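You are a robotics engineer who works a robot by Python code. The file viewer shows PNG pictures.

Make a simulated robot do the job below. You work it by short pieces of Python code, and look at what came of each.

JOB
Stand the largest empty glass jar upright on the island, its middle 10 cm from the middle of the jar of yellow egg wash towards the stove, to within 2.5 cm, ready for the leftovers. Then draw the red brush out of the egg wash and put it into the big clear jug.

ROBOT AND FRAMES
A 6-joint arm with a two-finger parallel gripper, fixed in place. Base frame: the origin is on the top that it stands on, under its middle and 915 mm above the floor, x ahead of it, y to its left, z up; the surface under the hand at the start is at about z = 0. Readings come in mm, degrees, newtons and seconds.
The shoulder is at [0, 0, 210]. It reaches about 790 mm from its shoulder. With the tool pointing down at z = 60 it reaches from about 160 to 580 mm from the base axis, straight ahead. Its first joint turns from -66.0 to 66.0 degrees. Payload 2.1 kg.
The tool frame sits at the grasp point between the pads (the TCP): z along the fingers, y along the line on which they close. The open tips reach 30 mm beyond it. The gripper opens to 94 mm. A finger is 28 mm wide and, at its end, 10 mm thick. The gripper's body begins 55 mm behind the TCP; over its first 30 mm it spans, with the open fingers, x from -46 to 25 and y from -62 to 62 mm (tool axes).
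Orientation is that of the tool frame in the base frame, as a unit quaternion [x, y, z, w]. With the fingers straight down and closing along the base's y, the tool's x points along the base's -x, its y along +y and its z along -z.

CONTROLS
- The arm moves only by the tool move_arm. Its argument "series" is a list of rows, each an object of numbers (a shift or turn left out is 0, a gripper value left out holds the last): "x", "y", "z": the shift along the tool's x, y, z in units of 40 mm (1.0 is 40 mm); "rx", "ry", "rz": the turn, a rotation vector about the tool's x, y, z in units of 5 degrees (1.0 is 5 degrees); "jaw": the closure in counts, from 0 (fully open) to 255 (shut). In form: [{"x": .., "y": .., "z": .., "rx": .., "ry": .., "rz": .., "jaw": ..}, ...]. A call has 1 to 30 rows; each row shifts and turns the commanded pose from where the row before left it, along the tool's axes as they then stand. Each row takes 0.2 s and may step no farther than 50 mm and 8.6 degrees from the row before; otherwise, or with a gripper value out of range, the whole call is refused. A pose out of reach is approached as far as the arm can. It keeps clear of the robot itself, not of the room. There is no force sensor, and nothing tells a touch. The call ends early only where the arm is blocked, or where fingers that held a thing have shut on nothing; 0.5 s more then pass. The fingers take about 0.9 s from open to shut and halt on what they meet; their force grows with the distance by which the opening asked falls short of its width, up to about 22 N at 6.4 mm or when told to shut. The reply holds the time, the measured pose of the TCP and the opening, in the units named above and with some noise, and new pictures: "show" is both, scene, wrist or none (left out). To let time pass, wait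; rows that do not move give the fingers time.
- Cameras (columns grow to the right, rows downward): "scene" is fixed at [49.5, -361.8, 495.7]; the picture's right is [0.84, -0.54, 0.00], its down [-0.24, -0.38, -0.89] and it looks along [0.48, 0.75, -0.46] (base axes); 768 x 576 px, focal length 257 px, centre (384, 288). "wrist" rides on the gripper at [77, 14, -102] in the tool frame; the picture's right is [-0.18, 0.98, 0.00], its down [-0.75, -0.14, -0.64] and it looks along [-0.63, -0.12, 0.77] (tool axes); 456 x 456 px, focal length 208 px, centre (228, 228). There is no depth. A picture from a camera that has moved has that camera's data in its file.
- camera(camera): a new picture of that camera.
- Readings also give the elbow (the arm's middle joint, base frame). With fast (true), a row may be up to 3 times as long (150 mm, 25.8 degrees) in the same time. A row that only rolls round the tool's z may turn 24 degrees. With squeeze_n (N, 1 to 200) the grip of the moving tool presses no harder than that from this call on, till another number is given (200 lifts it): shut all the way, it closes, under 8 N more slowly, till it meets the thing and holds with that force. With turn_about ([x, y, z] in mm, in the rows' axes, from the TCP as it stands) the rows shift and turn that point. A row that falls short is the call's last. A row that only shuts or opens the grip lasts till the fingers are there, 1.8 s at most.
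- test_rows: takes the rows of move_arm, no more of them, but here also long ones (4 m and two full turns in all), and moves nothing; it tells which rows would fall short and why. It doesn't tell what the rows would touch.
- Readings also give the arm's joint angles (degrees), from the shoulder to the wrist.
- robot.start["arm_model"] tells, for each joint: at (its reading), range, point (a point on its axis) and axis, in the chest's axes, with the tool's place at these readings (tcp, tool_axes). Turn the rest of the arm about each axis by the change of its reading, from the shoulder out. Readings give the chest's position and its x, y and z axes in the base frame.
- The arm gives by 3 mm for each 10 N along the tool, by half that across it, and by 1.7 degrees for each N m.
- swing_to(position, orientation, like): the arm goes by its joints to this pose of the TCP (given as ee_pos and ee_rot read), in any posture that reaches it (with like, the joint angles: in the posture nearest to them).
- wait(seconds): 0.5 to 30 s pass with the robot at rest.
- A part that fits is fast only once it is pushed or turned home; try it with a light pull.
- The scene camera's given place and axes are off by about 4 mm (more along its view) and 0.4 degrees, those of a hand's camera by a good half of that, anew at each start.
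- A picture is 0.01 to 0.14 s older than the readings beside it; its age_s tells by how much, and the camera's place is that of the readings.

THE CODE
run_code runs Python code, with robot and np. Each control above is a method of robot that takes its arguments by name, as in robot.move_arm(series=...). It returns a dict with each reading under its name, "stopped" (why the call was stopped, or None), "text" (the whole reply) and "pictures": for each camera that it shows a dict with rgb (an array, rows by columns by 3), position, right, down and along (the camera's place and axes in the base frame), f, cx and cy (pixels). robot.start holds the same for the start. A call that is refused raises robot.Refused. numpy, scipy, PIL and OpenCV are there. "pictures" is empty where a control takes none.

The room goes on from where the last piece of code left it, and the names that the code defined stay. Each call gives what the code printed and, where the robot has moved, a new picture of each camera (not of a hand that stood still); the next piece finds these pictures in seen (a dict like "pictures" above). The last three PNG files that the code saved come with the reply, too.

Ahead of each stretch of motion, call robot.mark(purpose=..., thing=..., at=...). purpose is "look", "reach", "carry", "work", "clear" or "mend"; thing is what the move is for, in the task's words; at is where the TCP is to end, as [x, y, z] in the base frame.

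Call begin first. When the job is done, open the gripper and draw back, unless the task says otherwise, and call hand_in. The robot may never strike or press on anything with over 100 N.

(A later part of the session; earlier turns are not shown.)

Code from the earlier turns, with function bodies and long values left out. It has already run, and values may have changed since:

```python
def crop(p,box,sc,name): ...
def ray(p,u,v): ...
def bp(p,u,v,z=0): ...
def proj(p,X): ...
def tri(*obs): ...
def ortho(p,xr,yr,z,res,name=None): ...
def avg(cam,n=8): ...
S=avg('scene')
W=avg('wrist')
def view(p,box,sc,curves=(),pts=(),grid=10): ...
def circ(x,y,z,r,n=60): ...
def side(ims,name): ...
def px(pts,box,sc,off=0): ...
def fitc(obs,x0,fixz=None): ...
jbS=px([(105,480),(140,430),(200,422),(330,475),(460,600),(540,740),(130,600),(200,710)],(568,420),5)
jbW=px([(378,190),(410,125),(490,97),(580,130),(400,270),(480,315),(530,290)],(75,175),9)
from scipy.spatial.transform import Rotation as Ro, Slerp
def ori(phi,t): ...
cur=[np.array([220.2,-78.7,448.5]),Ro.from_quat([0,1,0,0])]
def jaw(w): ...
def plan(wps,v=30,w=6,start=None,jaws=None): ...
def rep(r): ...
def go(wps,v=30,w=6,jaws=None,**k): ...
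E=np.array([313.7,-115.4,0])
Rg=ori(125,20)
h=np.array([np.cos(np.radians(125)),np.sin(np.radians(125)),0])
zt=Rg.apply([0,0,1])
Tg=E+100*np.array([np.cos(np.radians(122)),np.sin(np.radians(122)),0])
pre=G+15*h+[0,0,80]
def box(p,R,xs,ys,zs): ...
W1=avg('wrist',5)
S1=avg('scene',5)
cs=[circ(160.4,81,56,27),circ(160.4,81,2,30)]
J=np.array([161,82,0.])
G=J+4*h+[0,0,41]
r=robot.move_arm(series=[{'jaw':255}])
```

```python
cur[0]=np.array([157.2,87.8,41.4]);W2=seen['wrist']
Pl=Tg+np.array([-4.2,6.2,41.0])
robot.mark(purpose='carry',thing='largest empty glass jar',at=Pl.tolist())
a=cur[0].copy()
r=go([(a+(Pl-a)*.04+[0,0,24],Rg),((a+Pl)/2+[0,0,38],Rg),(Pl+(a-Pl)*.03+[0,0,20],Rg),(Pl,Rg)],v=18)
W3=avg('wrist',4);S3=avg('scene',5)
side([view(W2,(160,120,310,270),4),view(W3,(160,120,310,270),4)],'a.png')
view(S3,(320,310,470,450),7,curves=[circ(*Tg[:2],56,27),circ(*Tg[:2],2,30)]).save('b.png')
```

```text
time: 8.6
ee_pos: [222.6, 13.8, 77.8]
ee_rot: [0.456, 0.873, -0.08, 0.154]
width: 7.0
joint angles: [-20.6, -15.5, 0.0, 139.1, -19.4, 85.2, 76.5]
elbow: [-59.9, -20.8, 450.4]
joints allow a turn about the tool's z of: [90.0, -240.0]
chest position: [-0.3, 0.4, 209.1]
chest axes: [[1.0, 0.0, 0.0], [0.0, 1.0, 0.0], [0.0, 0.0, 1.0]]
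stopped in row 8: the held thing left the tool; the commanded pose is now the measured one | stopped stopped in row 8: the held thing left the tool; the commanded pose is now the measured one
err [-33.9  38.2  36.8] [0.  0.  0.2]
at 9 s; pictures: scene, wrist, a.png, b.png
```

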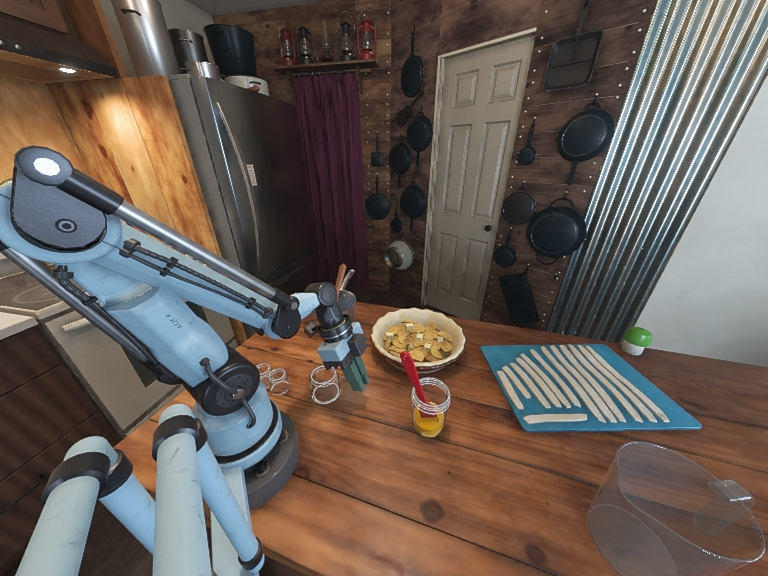

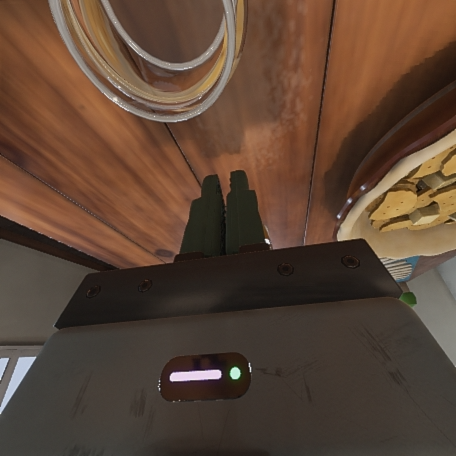

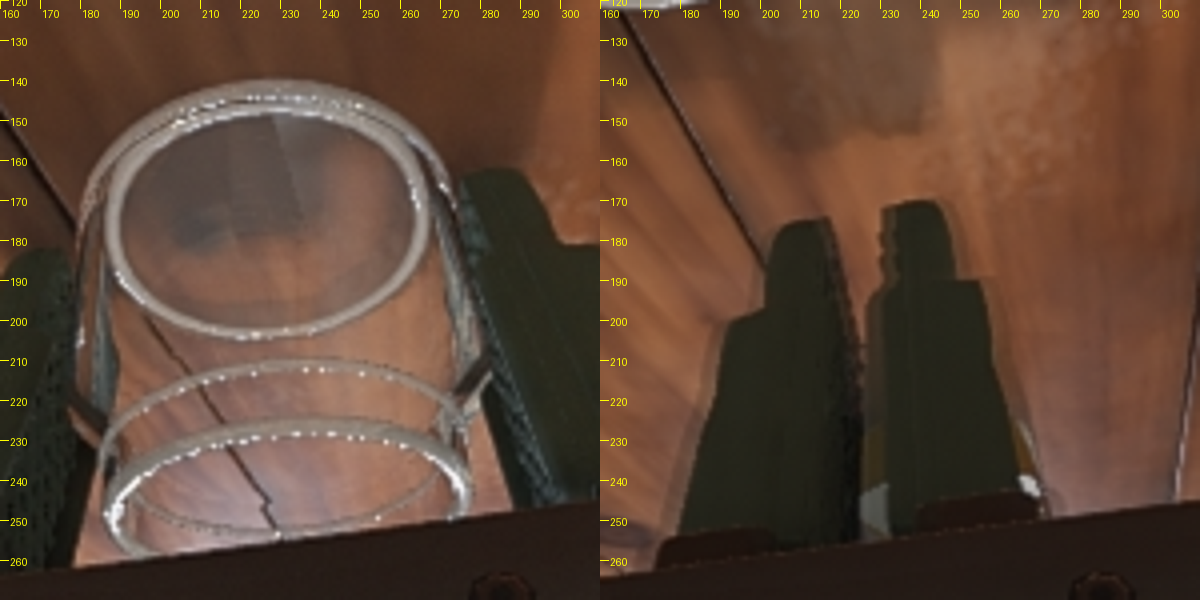

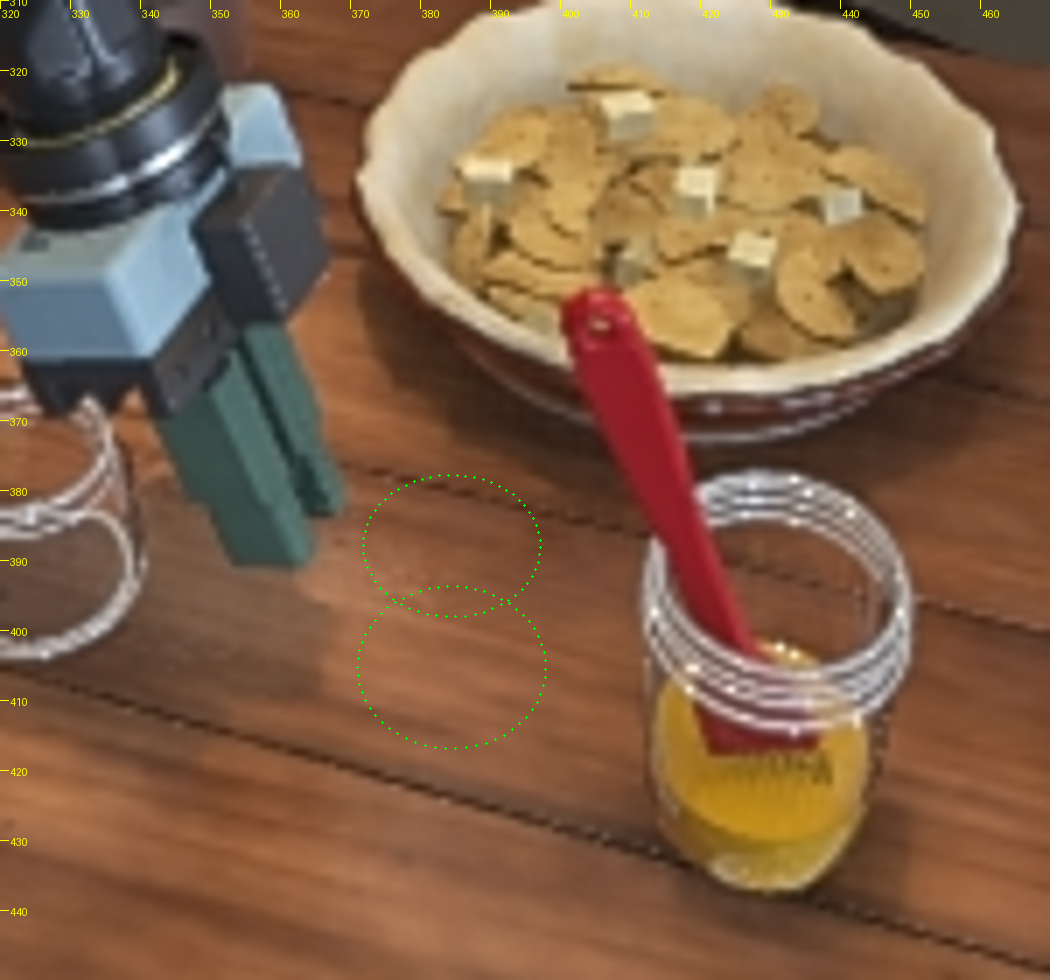

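```python
cur[:]=[np.array(r['ee_pos']),Ro.from_quat(r['ee_rot'])]
def fing(p,R,w):
    o=[]
    for s in(-1,1):
        for x in(-14,14): o+=[[x,s*w/2,z] for z in np.linspace(-30,30,25)]
        o+=[[x,s*w/2,30] for x in np.linspace(-14,14,12)]
    return p+R.apply(o)
view(W2,(140,120,330,280),6,curves=[circ(161,82,56,27),circ(161,82,6,34),circ(161,82,42,34),fing(np.array([157.2,88.7,41.5]),Rg,67.4)]).save('a.png')
view(W3,(30,0,300,280),4,curves=[circ(166,76,56,27),circ(166,76,4,28.5),fing(cur[0],Rg,7)]).save('b.png')
side([view(S1,(295,355,350,415),12),view(S3,(295,355,350,415),12,curves=[circ(166,76,56,27)])],'c.png')
print({k:v for k,v in robot.camera(camera='wrist').items() if k!='pictures'})
```

```text
{'stopped': None, 'text': 'taken', 'taken': ''}
at 9 s; pictures: a.png, b.png, c.png
```

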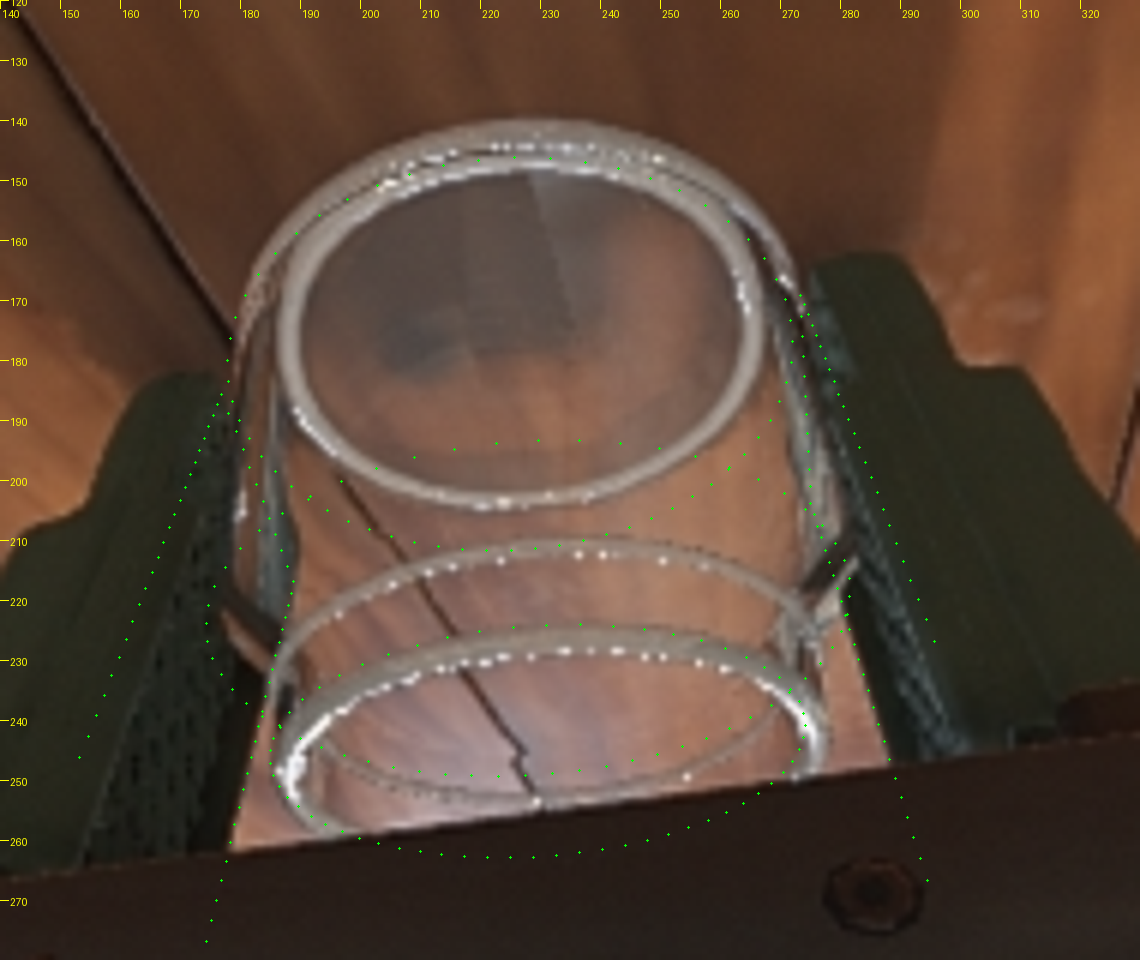

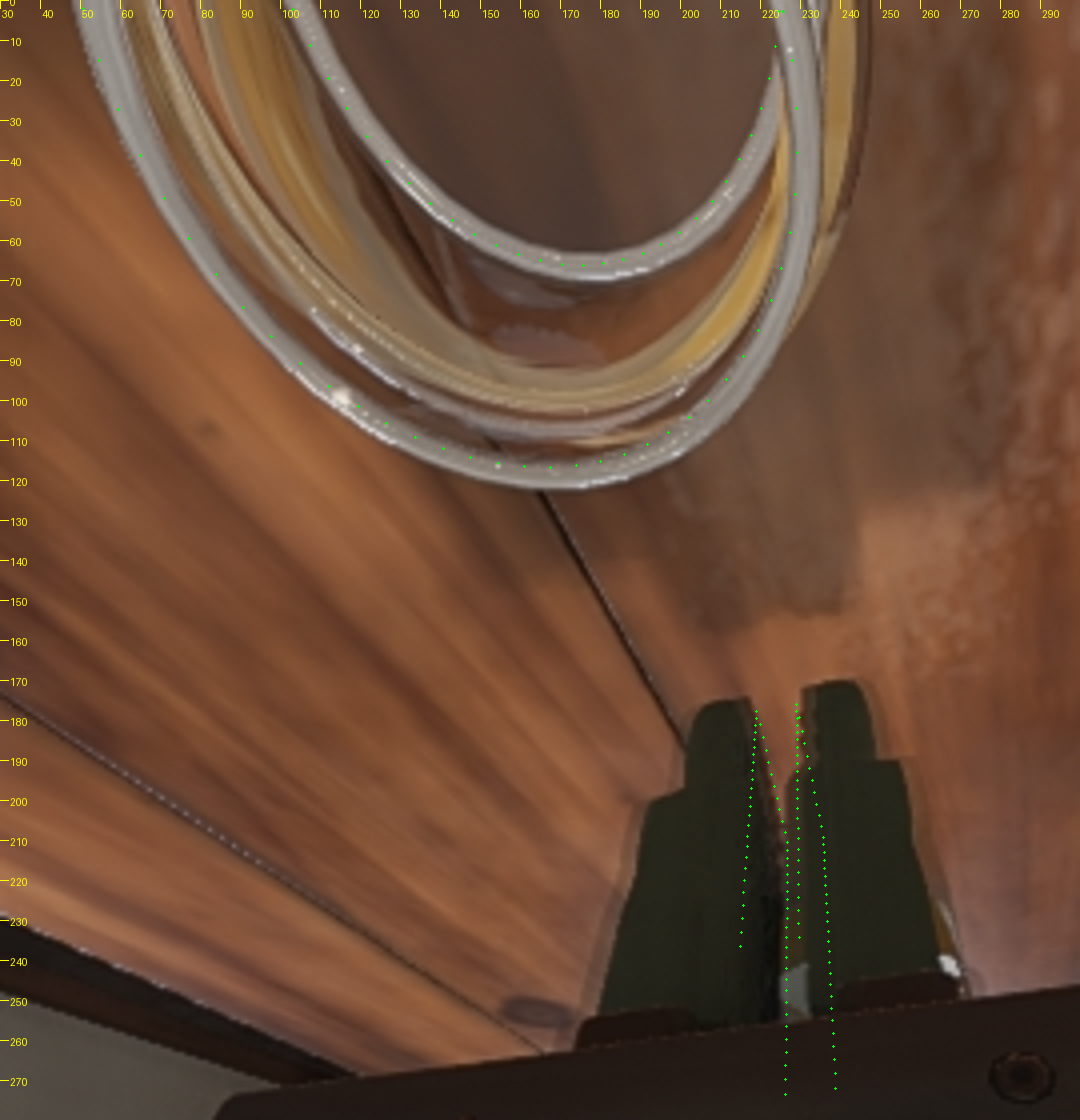

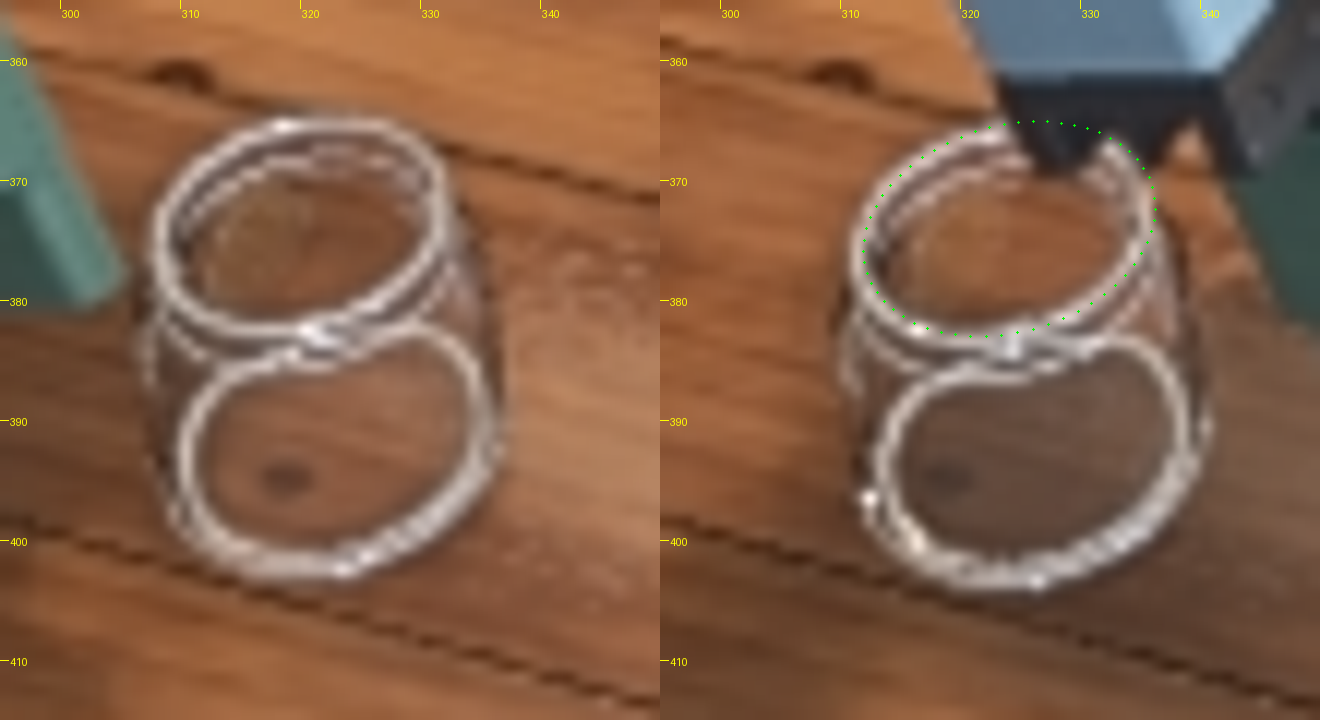

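```python
J=np.array([166.2,76,0.]);G=J+4*h+[0,0,37.5]
robot.mark(purpose='mend',thing='largest empty glass jar',at=G.tolist())
cur[1]=Rg
rows,e=plan([(J+62*h+[0,0,72],Rg),(J+25*h+[0,0,54],Rg),(G,Rg)],v=14,jaws={0:0})
rows=[{'jaw':0}]+rows
r=robot.move_arm(series=rows);cur[:]=e;rep(r)
W4=avg('wrist',4)
view(W4,(120,120,350,280),5,curves=[circ(*J[:2],56,27),circ(*J[:2],4,28.5),fing(np.array(r['ee_pos']),Rg,94)]).save('a.png')
```

```text
time: 14.3
ee_pos: [164.4, 80.5, 37.1]
ee_rot: [0.456, 0.873, -0.081, 0.154]
width: 94.0
joint angles: [-47.1, 2.2, 0.0, 162.5, -19.5, 94.2, 101.5]
elbow: [7.5, 6.5, 457.9]
joints allow a turn about the tool's z of: [70.0, -270.0]
chest position: [-0.3, 0.4, 209.1]
chest axes: [[1.0, 0.0, 0.0], [0.0, 1.0, 0.0], [0.0, 0.0, 1.0]] | stopped None
err [ 0.5  1.2 -0.4] [ 0.1 -0.   0.1]
at 14 s; pictures: scene, wrist, a.png
```

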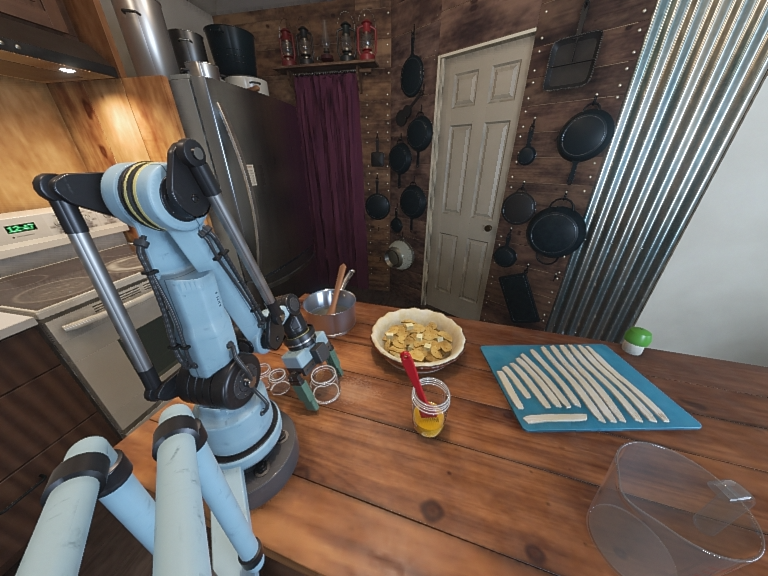

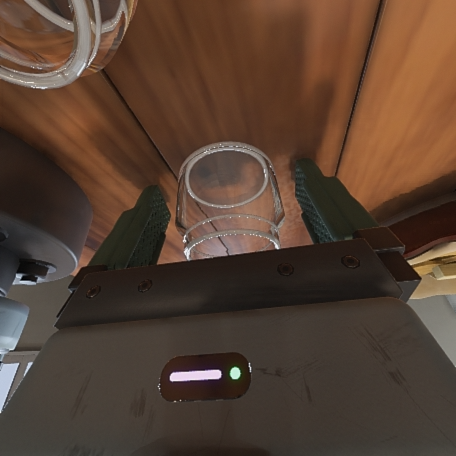

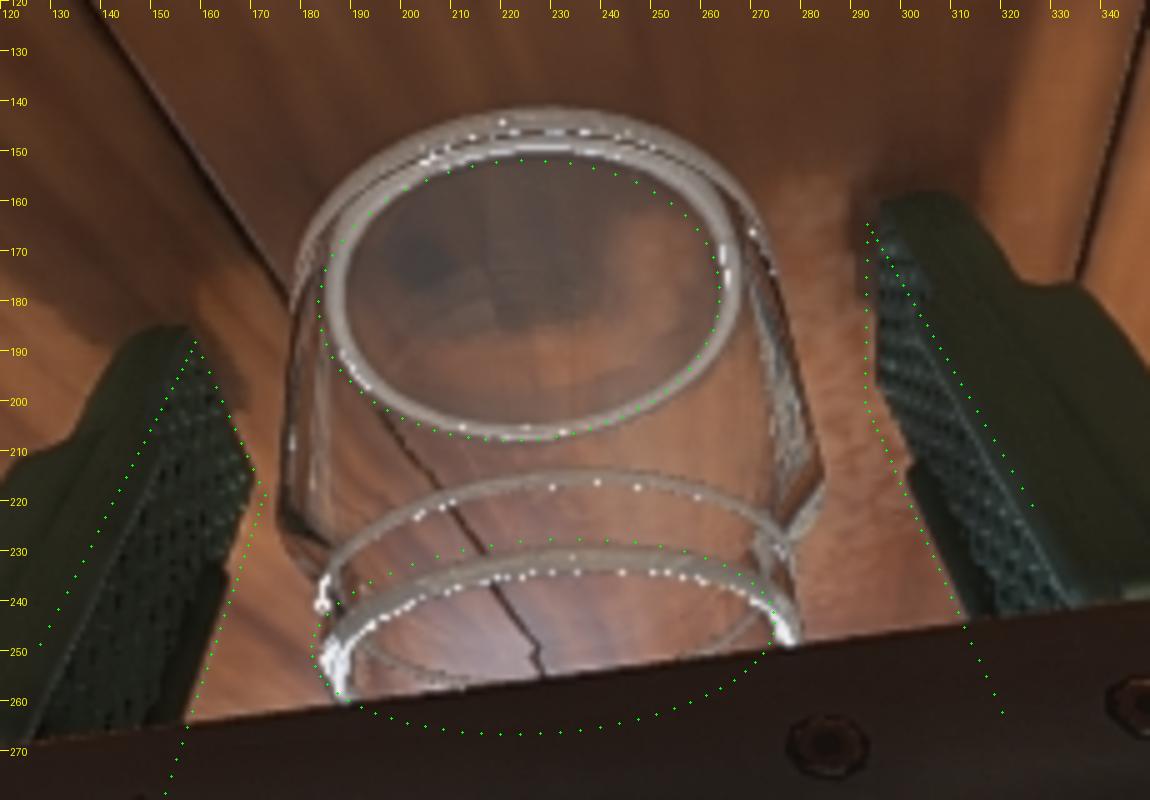

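```python
r=robot.move_arm(series=[{'jaw':255},{},{}],show='wrist');rep(r);W5=r['pictures']['wrist']
Pl=Tg+(G-J)
robot.mark(purpose='carry',thing='largest empty glass jar',at=Pl.tolist())
r=go([(G+[0,0,14],Rg)],v=7)
W6=avg('wrist',3);S6=avg('scene',4)
side([view(W5,(160,120,310,270),4),view(W6,(160,120,310,270),4)],'a.png')
side([view(S3,(285,345,360,420),8),view(S6,(285,345,360,420),8)],'b.png')
```

```text
time: 16.1
ee_pos: [164.4, 80.5, 37.1]
ee_rot: [0.456, 0.873, -0.081, 0.154]
width: 68.4
joint angles: [-47.1, 2.2, 0.0, 162.5, -19.5, 94.2, 101.5]
elbow: [7.5, 6.5, 457.9]
joints allow a turn about the tool's z of: [70.0, -270.0]
chest position: [-0.3, 0.4, 209.1]
chest axes: [[1.0, 0.0, 0.0], [0.0, 1.0, 0.0], [0.0, 0.0, 1.0]] | stopped None
err [ 0.5  1.2 -0.4] [ 0.1 -0.   0.1]
time: 17.2
ee_pos: [164.3, 81.3, 50.9]
ee_rot: [0.456, 0.873, -0.081, 0.153]
width: 68.4
joint angles: [-47.1, -6.6, 0.0, 153.0, -19.5, 94.2, 101.5]
elbow: [-18.4, -21.3, 461.0]
joints allow a turn about the tool's z of: [70.0, -270.0]
chest position: [-0.3, 0.4, 209.1]
chest axes: [[1.0, 0.0, 0.0], [0.0, 1.0, 0.0], [0.0, 0.0, 1.0]] | stopped None
err [ 0.4  2.  -0.6] [0.2 0.1 0.1]
at 17 s; pictures: scene, wrist, a.png, b.png
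```

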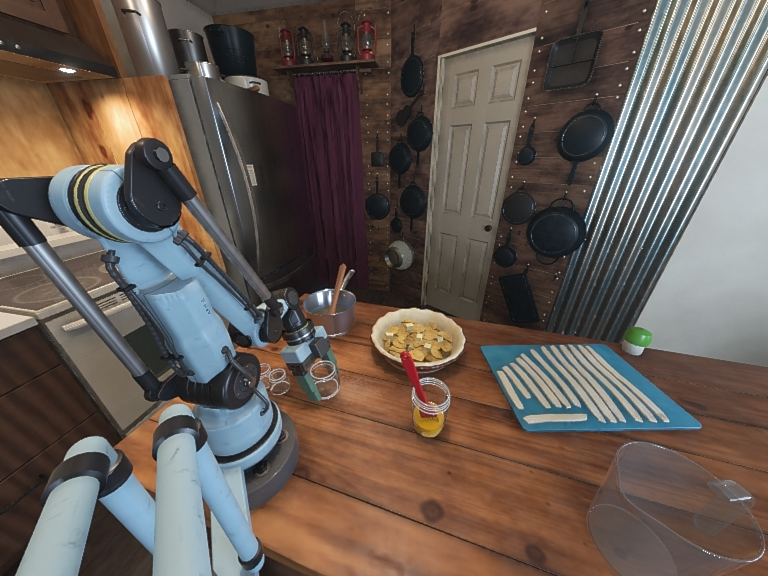

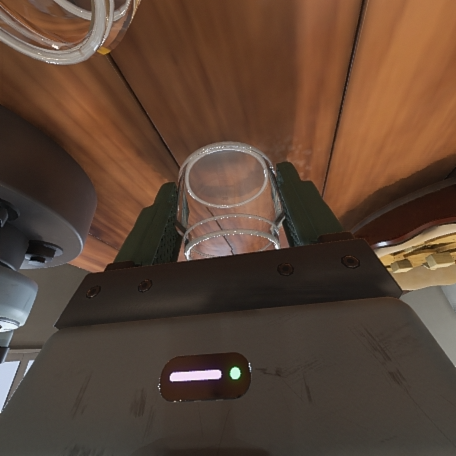

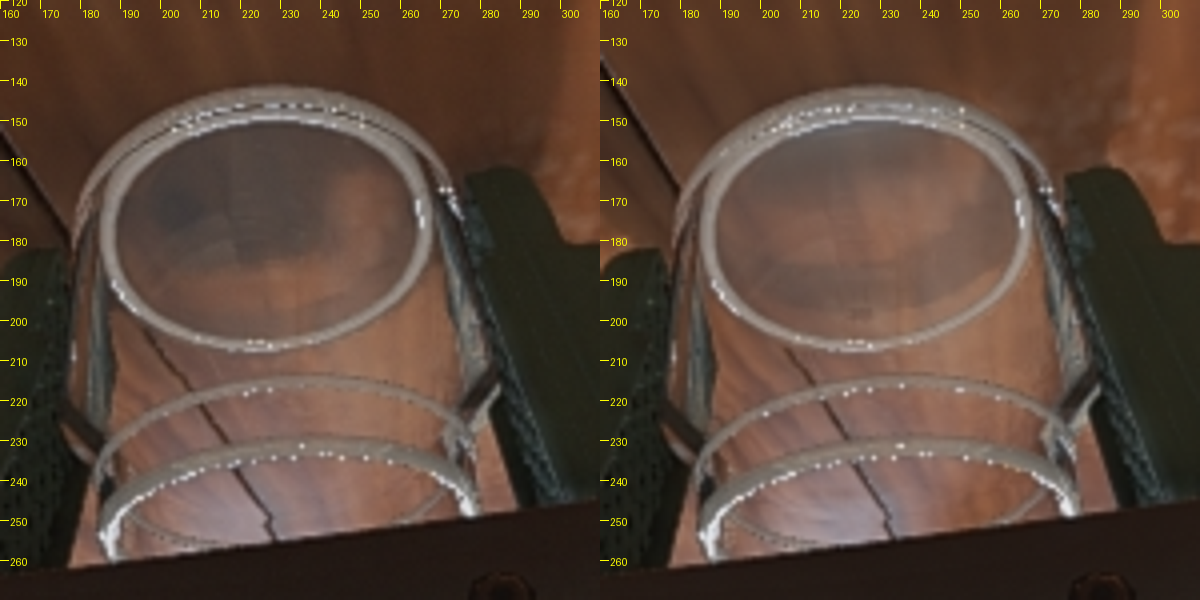

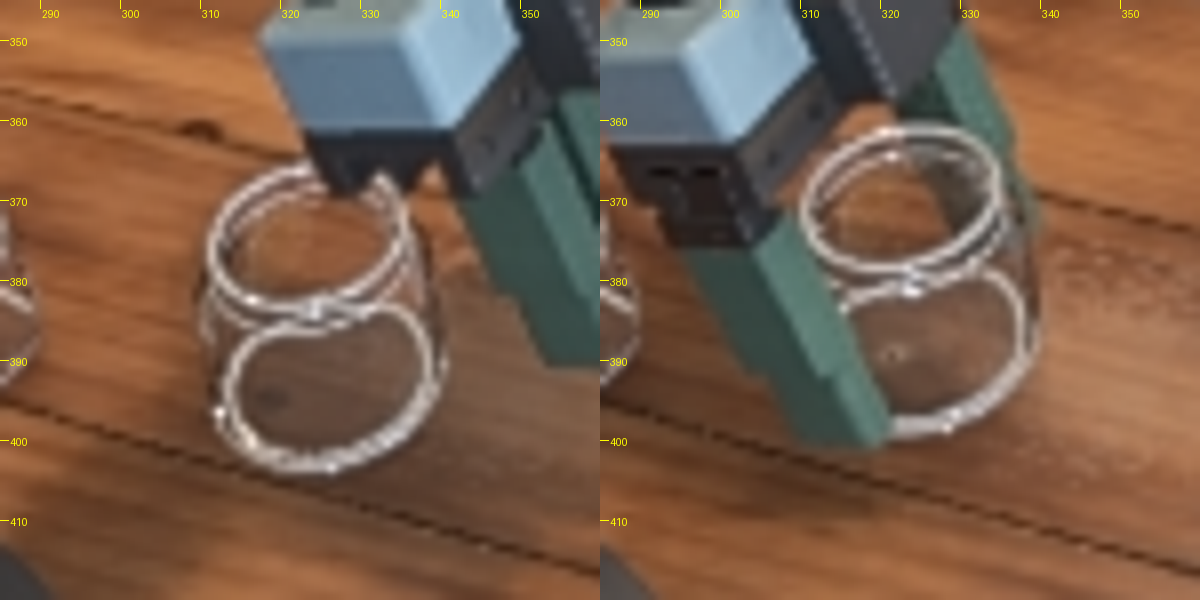

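```python
a=cur[0].copy();Pl=Tg+(G-J)+[0,0,-0.3]
r=go([((a+Pl)/2+[0,0,14],Rg),(Pl+[0,0,13],Rg),(Pl,Rg)],v=15)
W7=avg('wrist',3);S7=avg('scene',5)
side([view(W6,(160,120,310,270),4),view(W7,(160,120,310,270),4)],'a.png')
view(S7,(320,310,470,450),7,curves=[circ(*Tg[:2],56,27),circ(*Tg[:2],2,30)]).save('b.png')
```

```text
time: 20.3
ee_pos: [258.4, -27.4, 38.3]
ee_rot: [0.455, 0.873, -0.081, 0.154]
width: 68.4
joint angles: [-7.2, 8.9, 0.0, 160.5, -17.9, 80.9, 63.8]
elbow: [39.4, 6.5, 454.4]
joints allow a turn about the tool's z of: [100.0, -230.0]
chest position: [-0.3, 0.4, 209.1]
chest axes: [[1.0, 0.0, 0.0], [0.0, 1.0, 0.0], [0.0, 0.0, 1.0]] | stopped None
err [-0.  -0.1  1.1] [ 0.1 -0.   0. ]
at 20 s; pictures: scene, wrist, a.png, b.png
```

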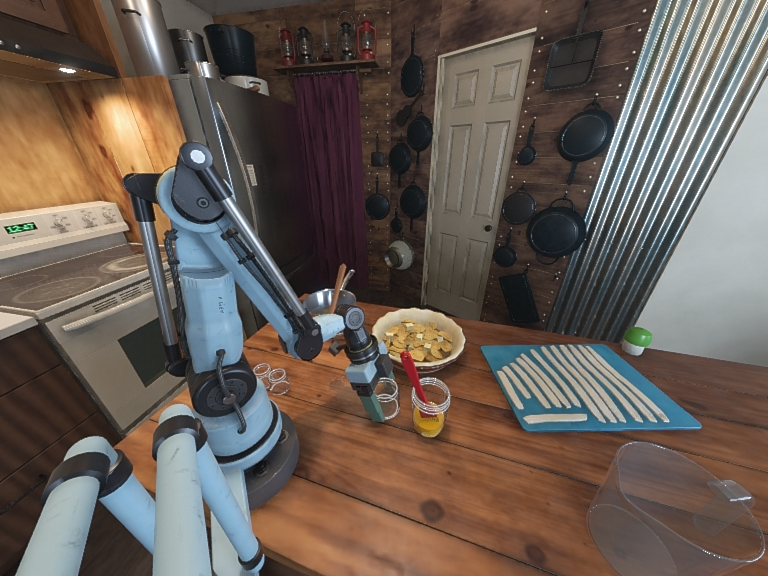

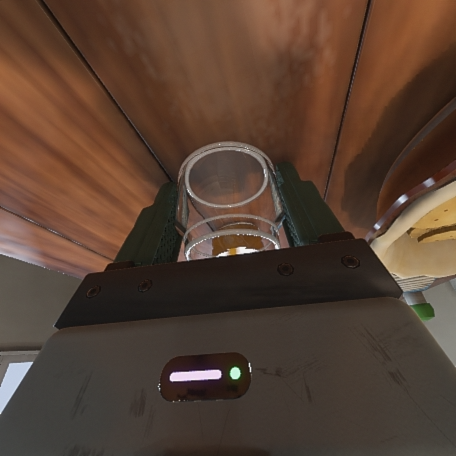

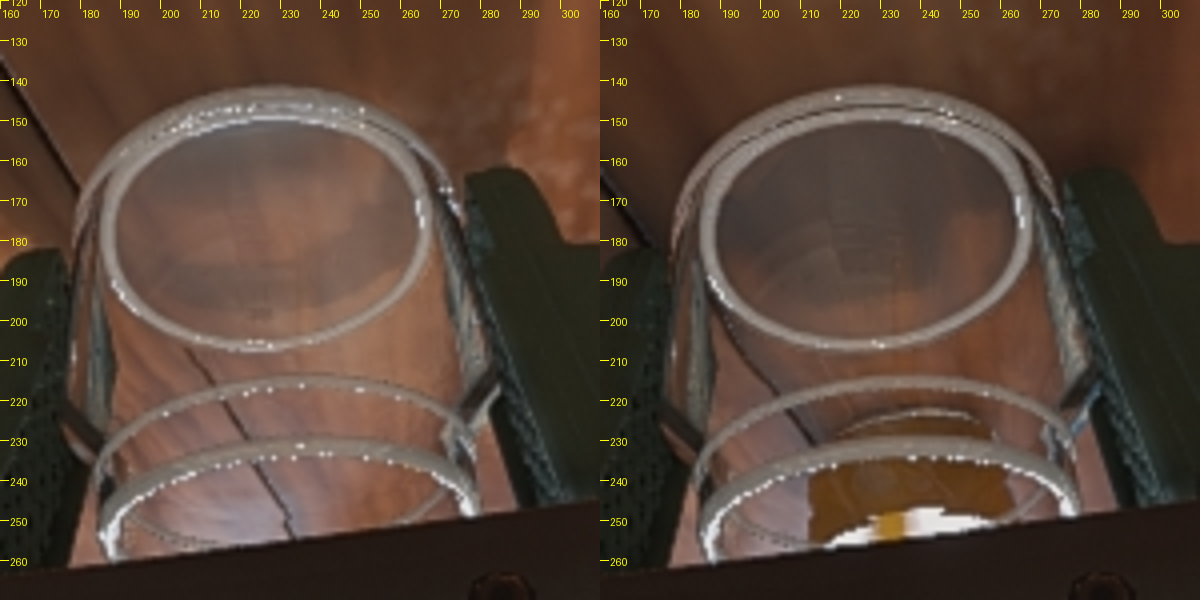

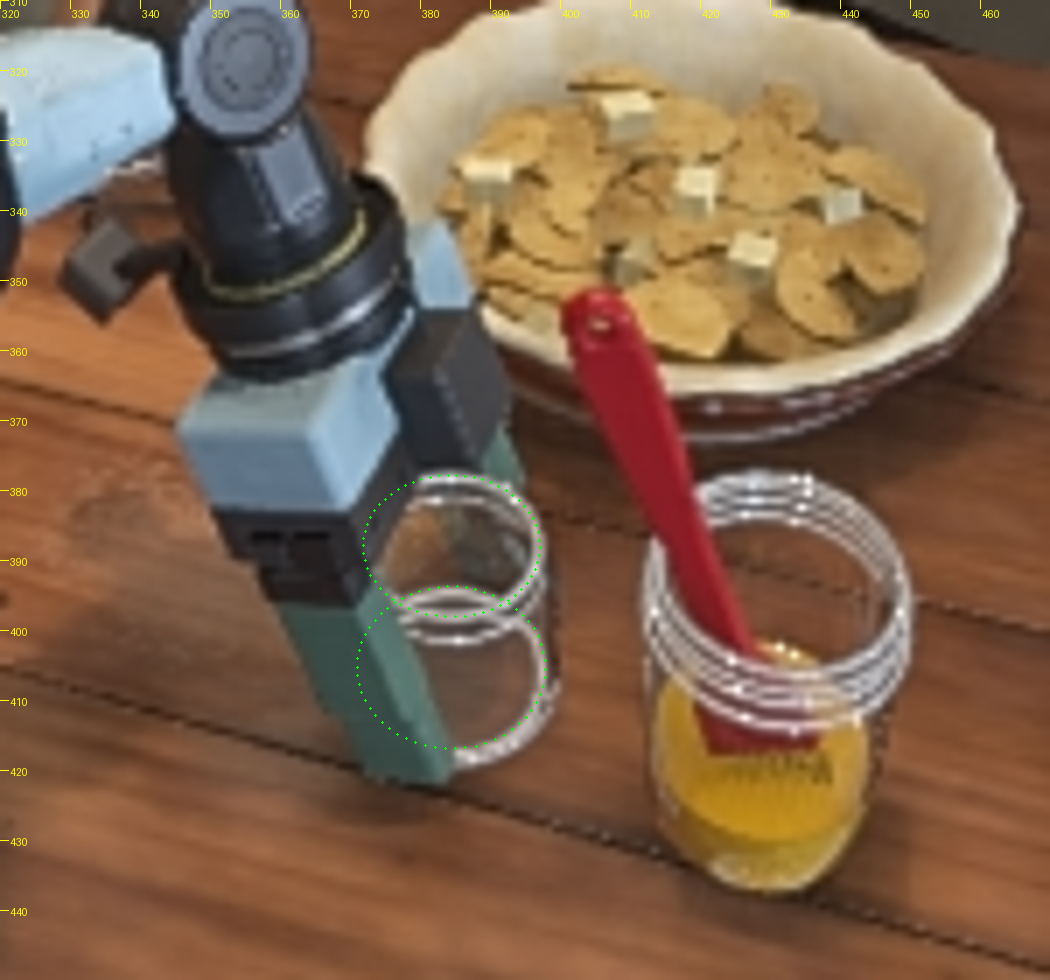

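```python
Bt=np.array([269.7,-83.4,188.7]);Rb=ori(138,22);zb=Rb.apply([0,0,1]);xb=Rb.apply([1,0,0])
Gb=Bt+28*zb;preb=Gb+52*xb-25*zb
wps=[(cur[0]-75*zt,Rg),(preb,Rb)]
rows,e=plan(wps,v=24)
def poses(rows):
    p,R=cur
    for w in rows:
        p=p+R.apply(np.array([w.get(k,0) for k in 'xyz'])*40);R=R*Ro.from_rotvec(np.radians(np.array([w.get(k,0) for k in('rx','ry','rz')])*5));yield p,R
ok=True
for p,R in poses(rows):
    b=R.inv().apply(Bt-p);print(p.round(),b.round());ok&=(b[0]<-62 or b[2]>-42)
assert ok
robot.mark(purpose='clear',thing='largest empty glass jar',at=preb.tolist())
r=robot.move_arm(series=[{'jaw':10}]+rows);cur[:]=e;rep(r)
W8=avg('wrist',4);S8=avg('scene',5)
ax=np.array([Bt+t*zb for t in range(0,200,5)])
view(W8,(140,80,330,280),5,curves=[ax,circ(*E[:2],94.8,33.9)]).save('a.png')
view(S8,(340,310,470,450),7,curves=[ax,circ(*Tg[:2],56,27)]).save('b.png')
```

```text
[257. -22.  45.] [-103.  -24. -116.]
[253. -15.  60.] [-106.  -26.  -98.]
[249.  -9.  80.] [-106.  -26.  -77.]
[245.  -7.  99.] [-103.  -24.  -58.]
[242.  -7. 116.] [-98. -23. -41.]
[239. -15. 133.] [-86. -21. -26.]
[237. -30. 150.] [-71. -13. -14.]
[235. -44. 161.] [-58.  -5.  -6.]
[235. -52. 166.] [-52.   0.  -3.]
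time: 23.2
ee_pos: [233.1, -51.2, 166.8]
ee_rot: [0.351, 0.917, -0.069, 0.177]
width: 90.4
joint angles: [0.4, -41.2, 0.0, 101.3, -15.0, 73.9, 43.7]
elbow: [-166.4, 3.4, 398.8]
joints allow a turn about the tool's z of: [120.0, -210.0]
chest position: [-0.3, 0.4, 209.1]
chest axes: [[1.0, 0.0, 0.0], [0.0, 1.0, 0.0], [0.0, 0.0, 1.0]] | stopped None
err [-1.6  0.7  0.4] [ 0.1  0.1 -0.1]
at 23 s; pictures: scene, wrist, a.png, b.png
```

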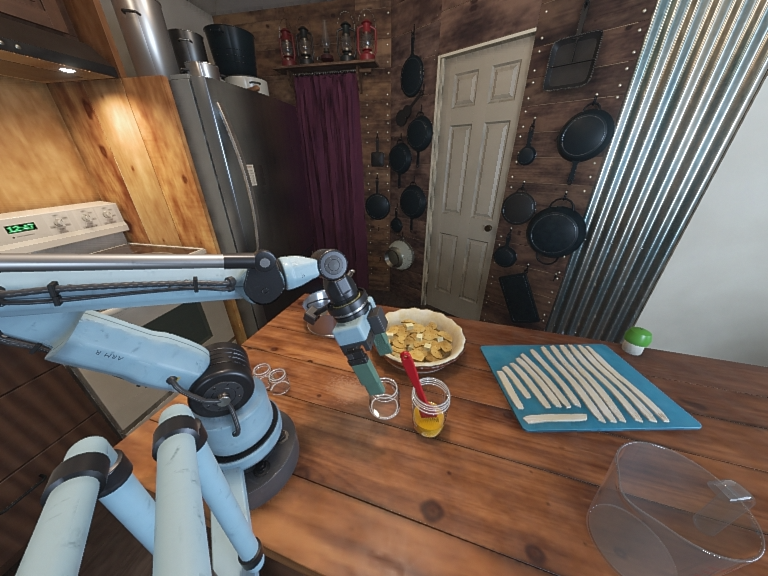

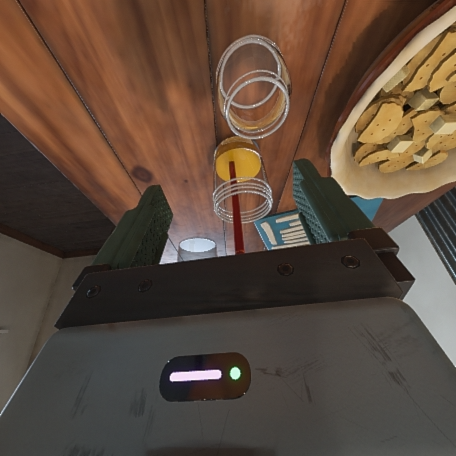

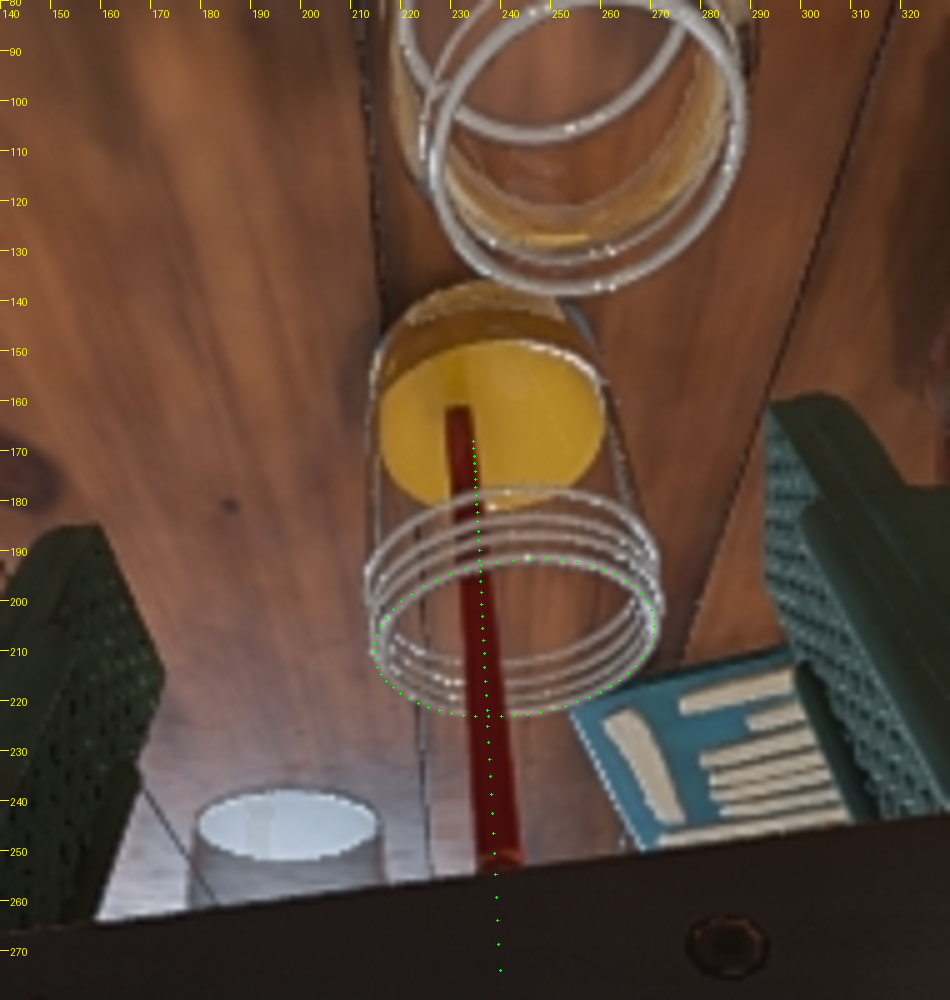

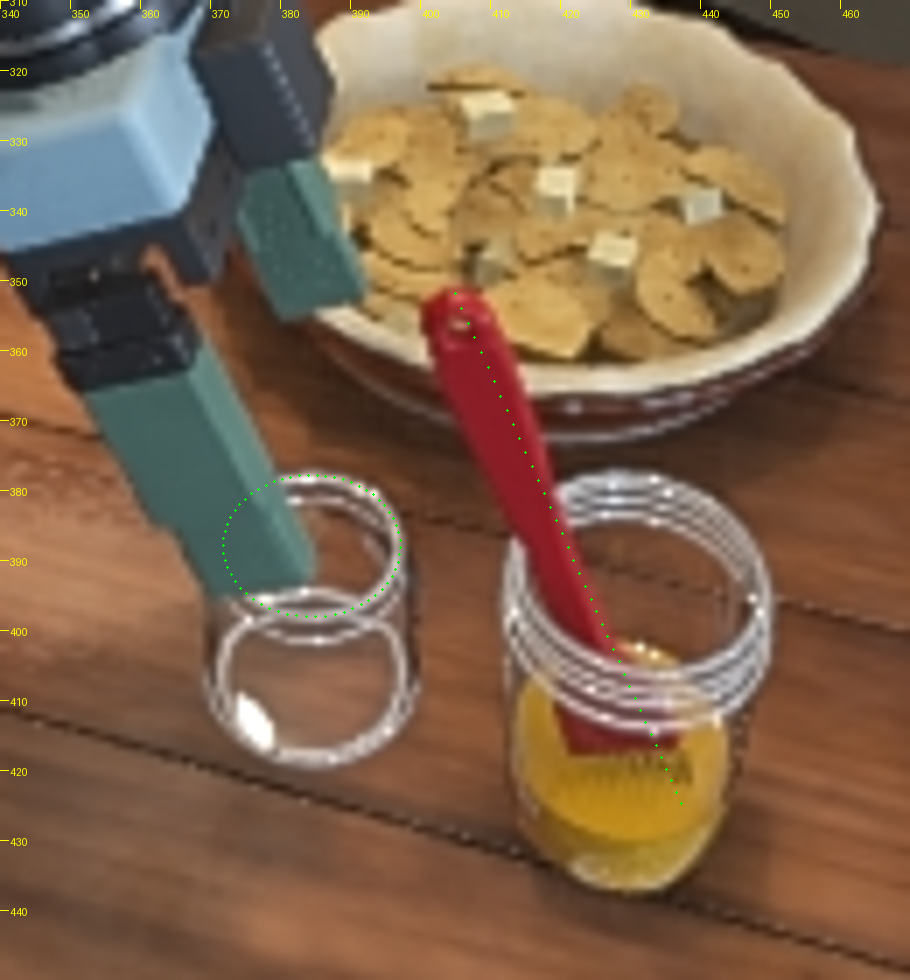

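```python
b=(340,310)
hl=px([(568,753)],b,7)[0]
print('head near corner',tri((S8,*hl),(W8,231.5,161.2)))
# brush plane
Hn=tri((S8,*hl),(W8,231.5,161.2))[0];Hf=np.array([319.9,-132.6,37.2])
hb=np.array([np.cos(np.radians(135)),np.sin(np.radians(135)),0])
n=np.cross(Bt-Hn,hb);n/=np.linalg.norm(n);print(n, Hn-Hf)
def onplane(p,u,v):
    o,d=ray(p,u,v);return o+d*((Bt-o)@n)/(d@n)
for nm,q in dict(top=(455,288),hole=(460,323),l1=(424,325),r1=(497,312),l2=(468,450),r2=(540,425),l3=(530,570),r3=(578,550),l4=(560,635),r4=(608,635),hl=(568,753),hr=(680,745),hlu=(555,700),brl=(585,795),brr=(693,785)).items():
    X=onplane(S8,*px([q],b,7)[0]);print(nm,X.round(),Rb.inv().apply(X-Gb).round(),round((X-E)@hb))
jb8=px([(198,828),(230,800),(290,789),(345,797),(378,822),(350,850),(290,860),(225,852)],(140,80),5)
for z in(0,3,6):print(z,fitc([(W8,jb8)],[435,-410,3,50],z),fitc([(S,jbS)],[435,-410,3,50],z),fitc([(W,jbW)],[435,-410,3,50],z))
print(fitc([(W8,jb8),(S,jbS),(W,jbW)],[435,-410,3,50]))
view(S8,(568,420,768,576),5,curves=[circ(430,-410,143,62),circ(430,-410,4,46)]).save('a.png')
ortho(S8,(330,540),(-500,-320),143,.25,'b.png');
```

```text
head near corner (array([ 297.9, -111.2,   26.1]), [1.0, 1.0])
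[-0.70710571 -0.70710571 -0.0017395 ] [-22.   21.4 -11.1]
top [270. -83. 190.] [ -1.  -0. -30.] 54
hole [271. -85. 179.] [  2.  -0. -19.] 52
l1 [264. -78. 177.] [ 11.   0. -20.] 61
r1 [277. -91. 185.] [ -8.  -1. -20.] 43
l2 [274. -87. 136.] [15. -0. 23.] 48
r2 [ 287. -100.  149.] [-7. -1. 18.] 30
l3 [ 287. -100.   96.] [12. -1. 67.] 30
r3 [ 296. -109.  107.] [-3. -2. 62.] 17
l4 [ 294. -107.   73.] [12. -2. 92.] 20
r4 [ 303. -116.   76.] [-1. -2. 94.] 7
hl [ 298. -111.   25.] [ 25.  -2. 139.] 15
hr [ 319. -133.   37.] [ -8.  -3. 138.] -16
hlu [ 294. -107.   46.] [ 22.  -2. 117.] 20
brl [ 302. -115.    8.] [ 26.  -2. 157.] 9
brr [ 323. -136.   22.] [ -7.  -4. 155.] -21
0 (array([ 432.1, -418.6,    0. ,   48. ]), np.float64(0.86)) (array([ 433.8, -414.4,   -0. ,   48.4]), np.float64(0.32)) (array([ 423.4, -421.5,    0. ,   43. ]), np.float64(5.19))
3 (array([ 428.6, -412.8,    3. ,   47.4]), np.float64(0.85)) (array([ 431.5, -414.1,    3. ,   48.1]), np.float64(0.32)) (array([ 421.8, -419.5,    3. ,   42.8]), np.float64(5.16))
6 (array([ 425.1, -407. ,    6. ,   46.8]), np.float64(0.84)) (array([ 429.2, -413.8,    6. ,   47.8]), np.float64(0.32)) (array([ 420.3, -417.6,    6. ,   42.5]), np.float64(5.13))
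(array([ 428.4, -413.5,    3. ,   47.2]), np.float64(4.34))
at 23 s; pictures: a.png, b.png
```

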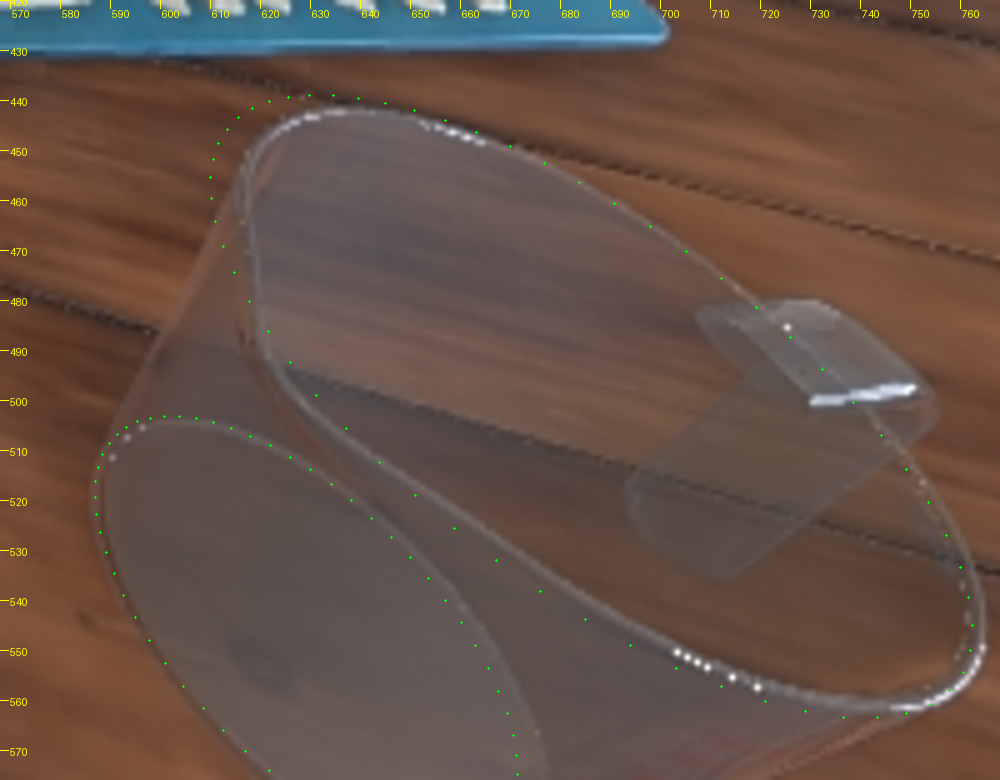

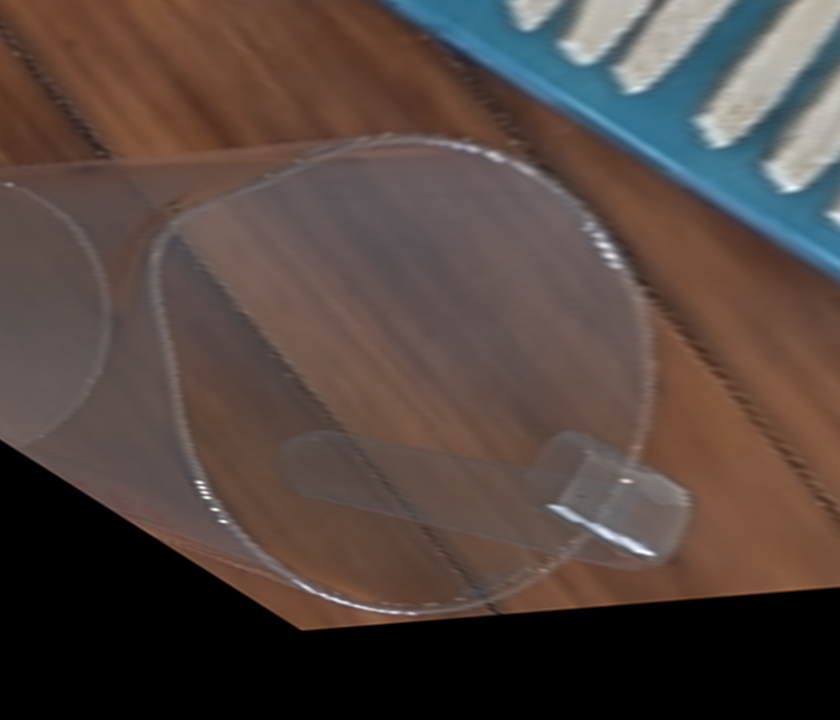

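```python
Rb2=ori(136,19.5);zb2=Rb2.apply([0,0,1])
top=np.array([269.2,-82.6,189.5]);Gb2=top+18*zb2
Ju=np.array([430,-413.5,0]);Rj=ori(144,24);hj=np.array([np.cos(np.radians(144)),np.sin(np.radians(144)),0])
Lb=174
Pj=Ju-24*hj+[0,0,11]-Lb*Rj.apply([0,0,1]);print(Gb2,Pj)
rows,e=plan([(Gb2,Rb2),(Gb2+[0,0,120],Rb2),(Pj+[0,0,175],Rj),(Pj,Rj)],v=40);t=robot.test_rows(series=rows)['text'];print(t)
assert 'every row' in t
robot.mark(purpose='reach',thing='red brush',at=Gb2.tolist())
r=go([(Gb2,Rb2)],v=16,jaws={0:jaw(40)},show='wrist');W9=r['pictures']['wrist']
r=robot.move_arm(series=[{'jaw':255},{},{}]);rep(r)
W10=avg('wrist',3);S10=avg('scene',4)
side([view(W9,(160,100,310,270),4),view(W10,(160,100,310,270),4)],'a.png')
view(S10,(340,290,470,450),6).save('b.png')
```

```text
[273.52217007 -86.77387112 172.53245316] [ 392.16051484 -386.00800479  169.95690963]
every row is in reach
time: 24.9
ee_pos: [273.4, -86.9, 172.0]
ee_rot: [0.37, 0.913, -0.065, 0.158]
width: 40.4
joint angles: [10.1, -25.8, 0.0, 108.3, -11.4, 73.8, 35.6]
elbow: [-106.3, 18.4, 434.8]
joints allow a turn about the tool's z of: [130.0, -200.0]
chest position: [-0.3, 0.4, 209.1]
chest axes: [[1.0, 0.0, 0.0], [0.0, 1.0, 0.0], [0.0, 0.0, 1.0]] | stopped None
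err [-0.1 -0.1 -0.5] [ 0.1 -0.2  0.1]
time: 26.3
ee_pos: [273.4, -86.9, 171.9]
ee_rot: [0.37, 0.913, -0.065, 0.158]
width: 11.4
joint angles: [10.1, -25.8, 0.0, 108.3, -11.5, 73.8, 35.6]
elbow: [-106.3, 18.4, 434.8]
joints allow a turn about the tool's z of: [130.0, -200.0]
chest position: [-0.3, 0.4, 209.1]
chest axes: [[1.0, 0.0, 0.0], [0.0, 1.0, 0.0], [0.0, 0.0, 1.0]] | stopped None
err [-0.1 -0.1 -0.6] [ 0.1 -0.2  0.1]
at 26 s; pictures: scene, wrist, a.png, b.png
```

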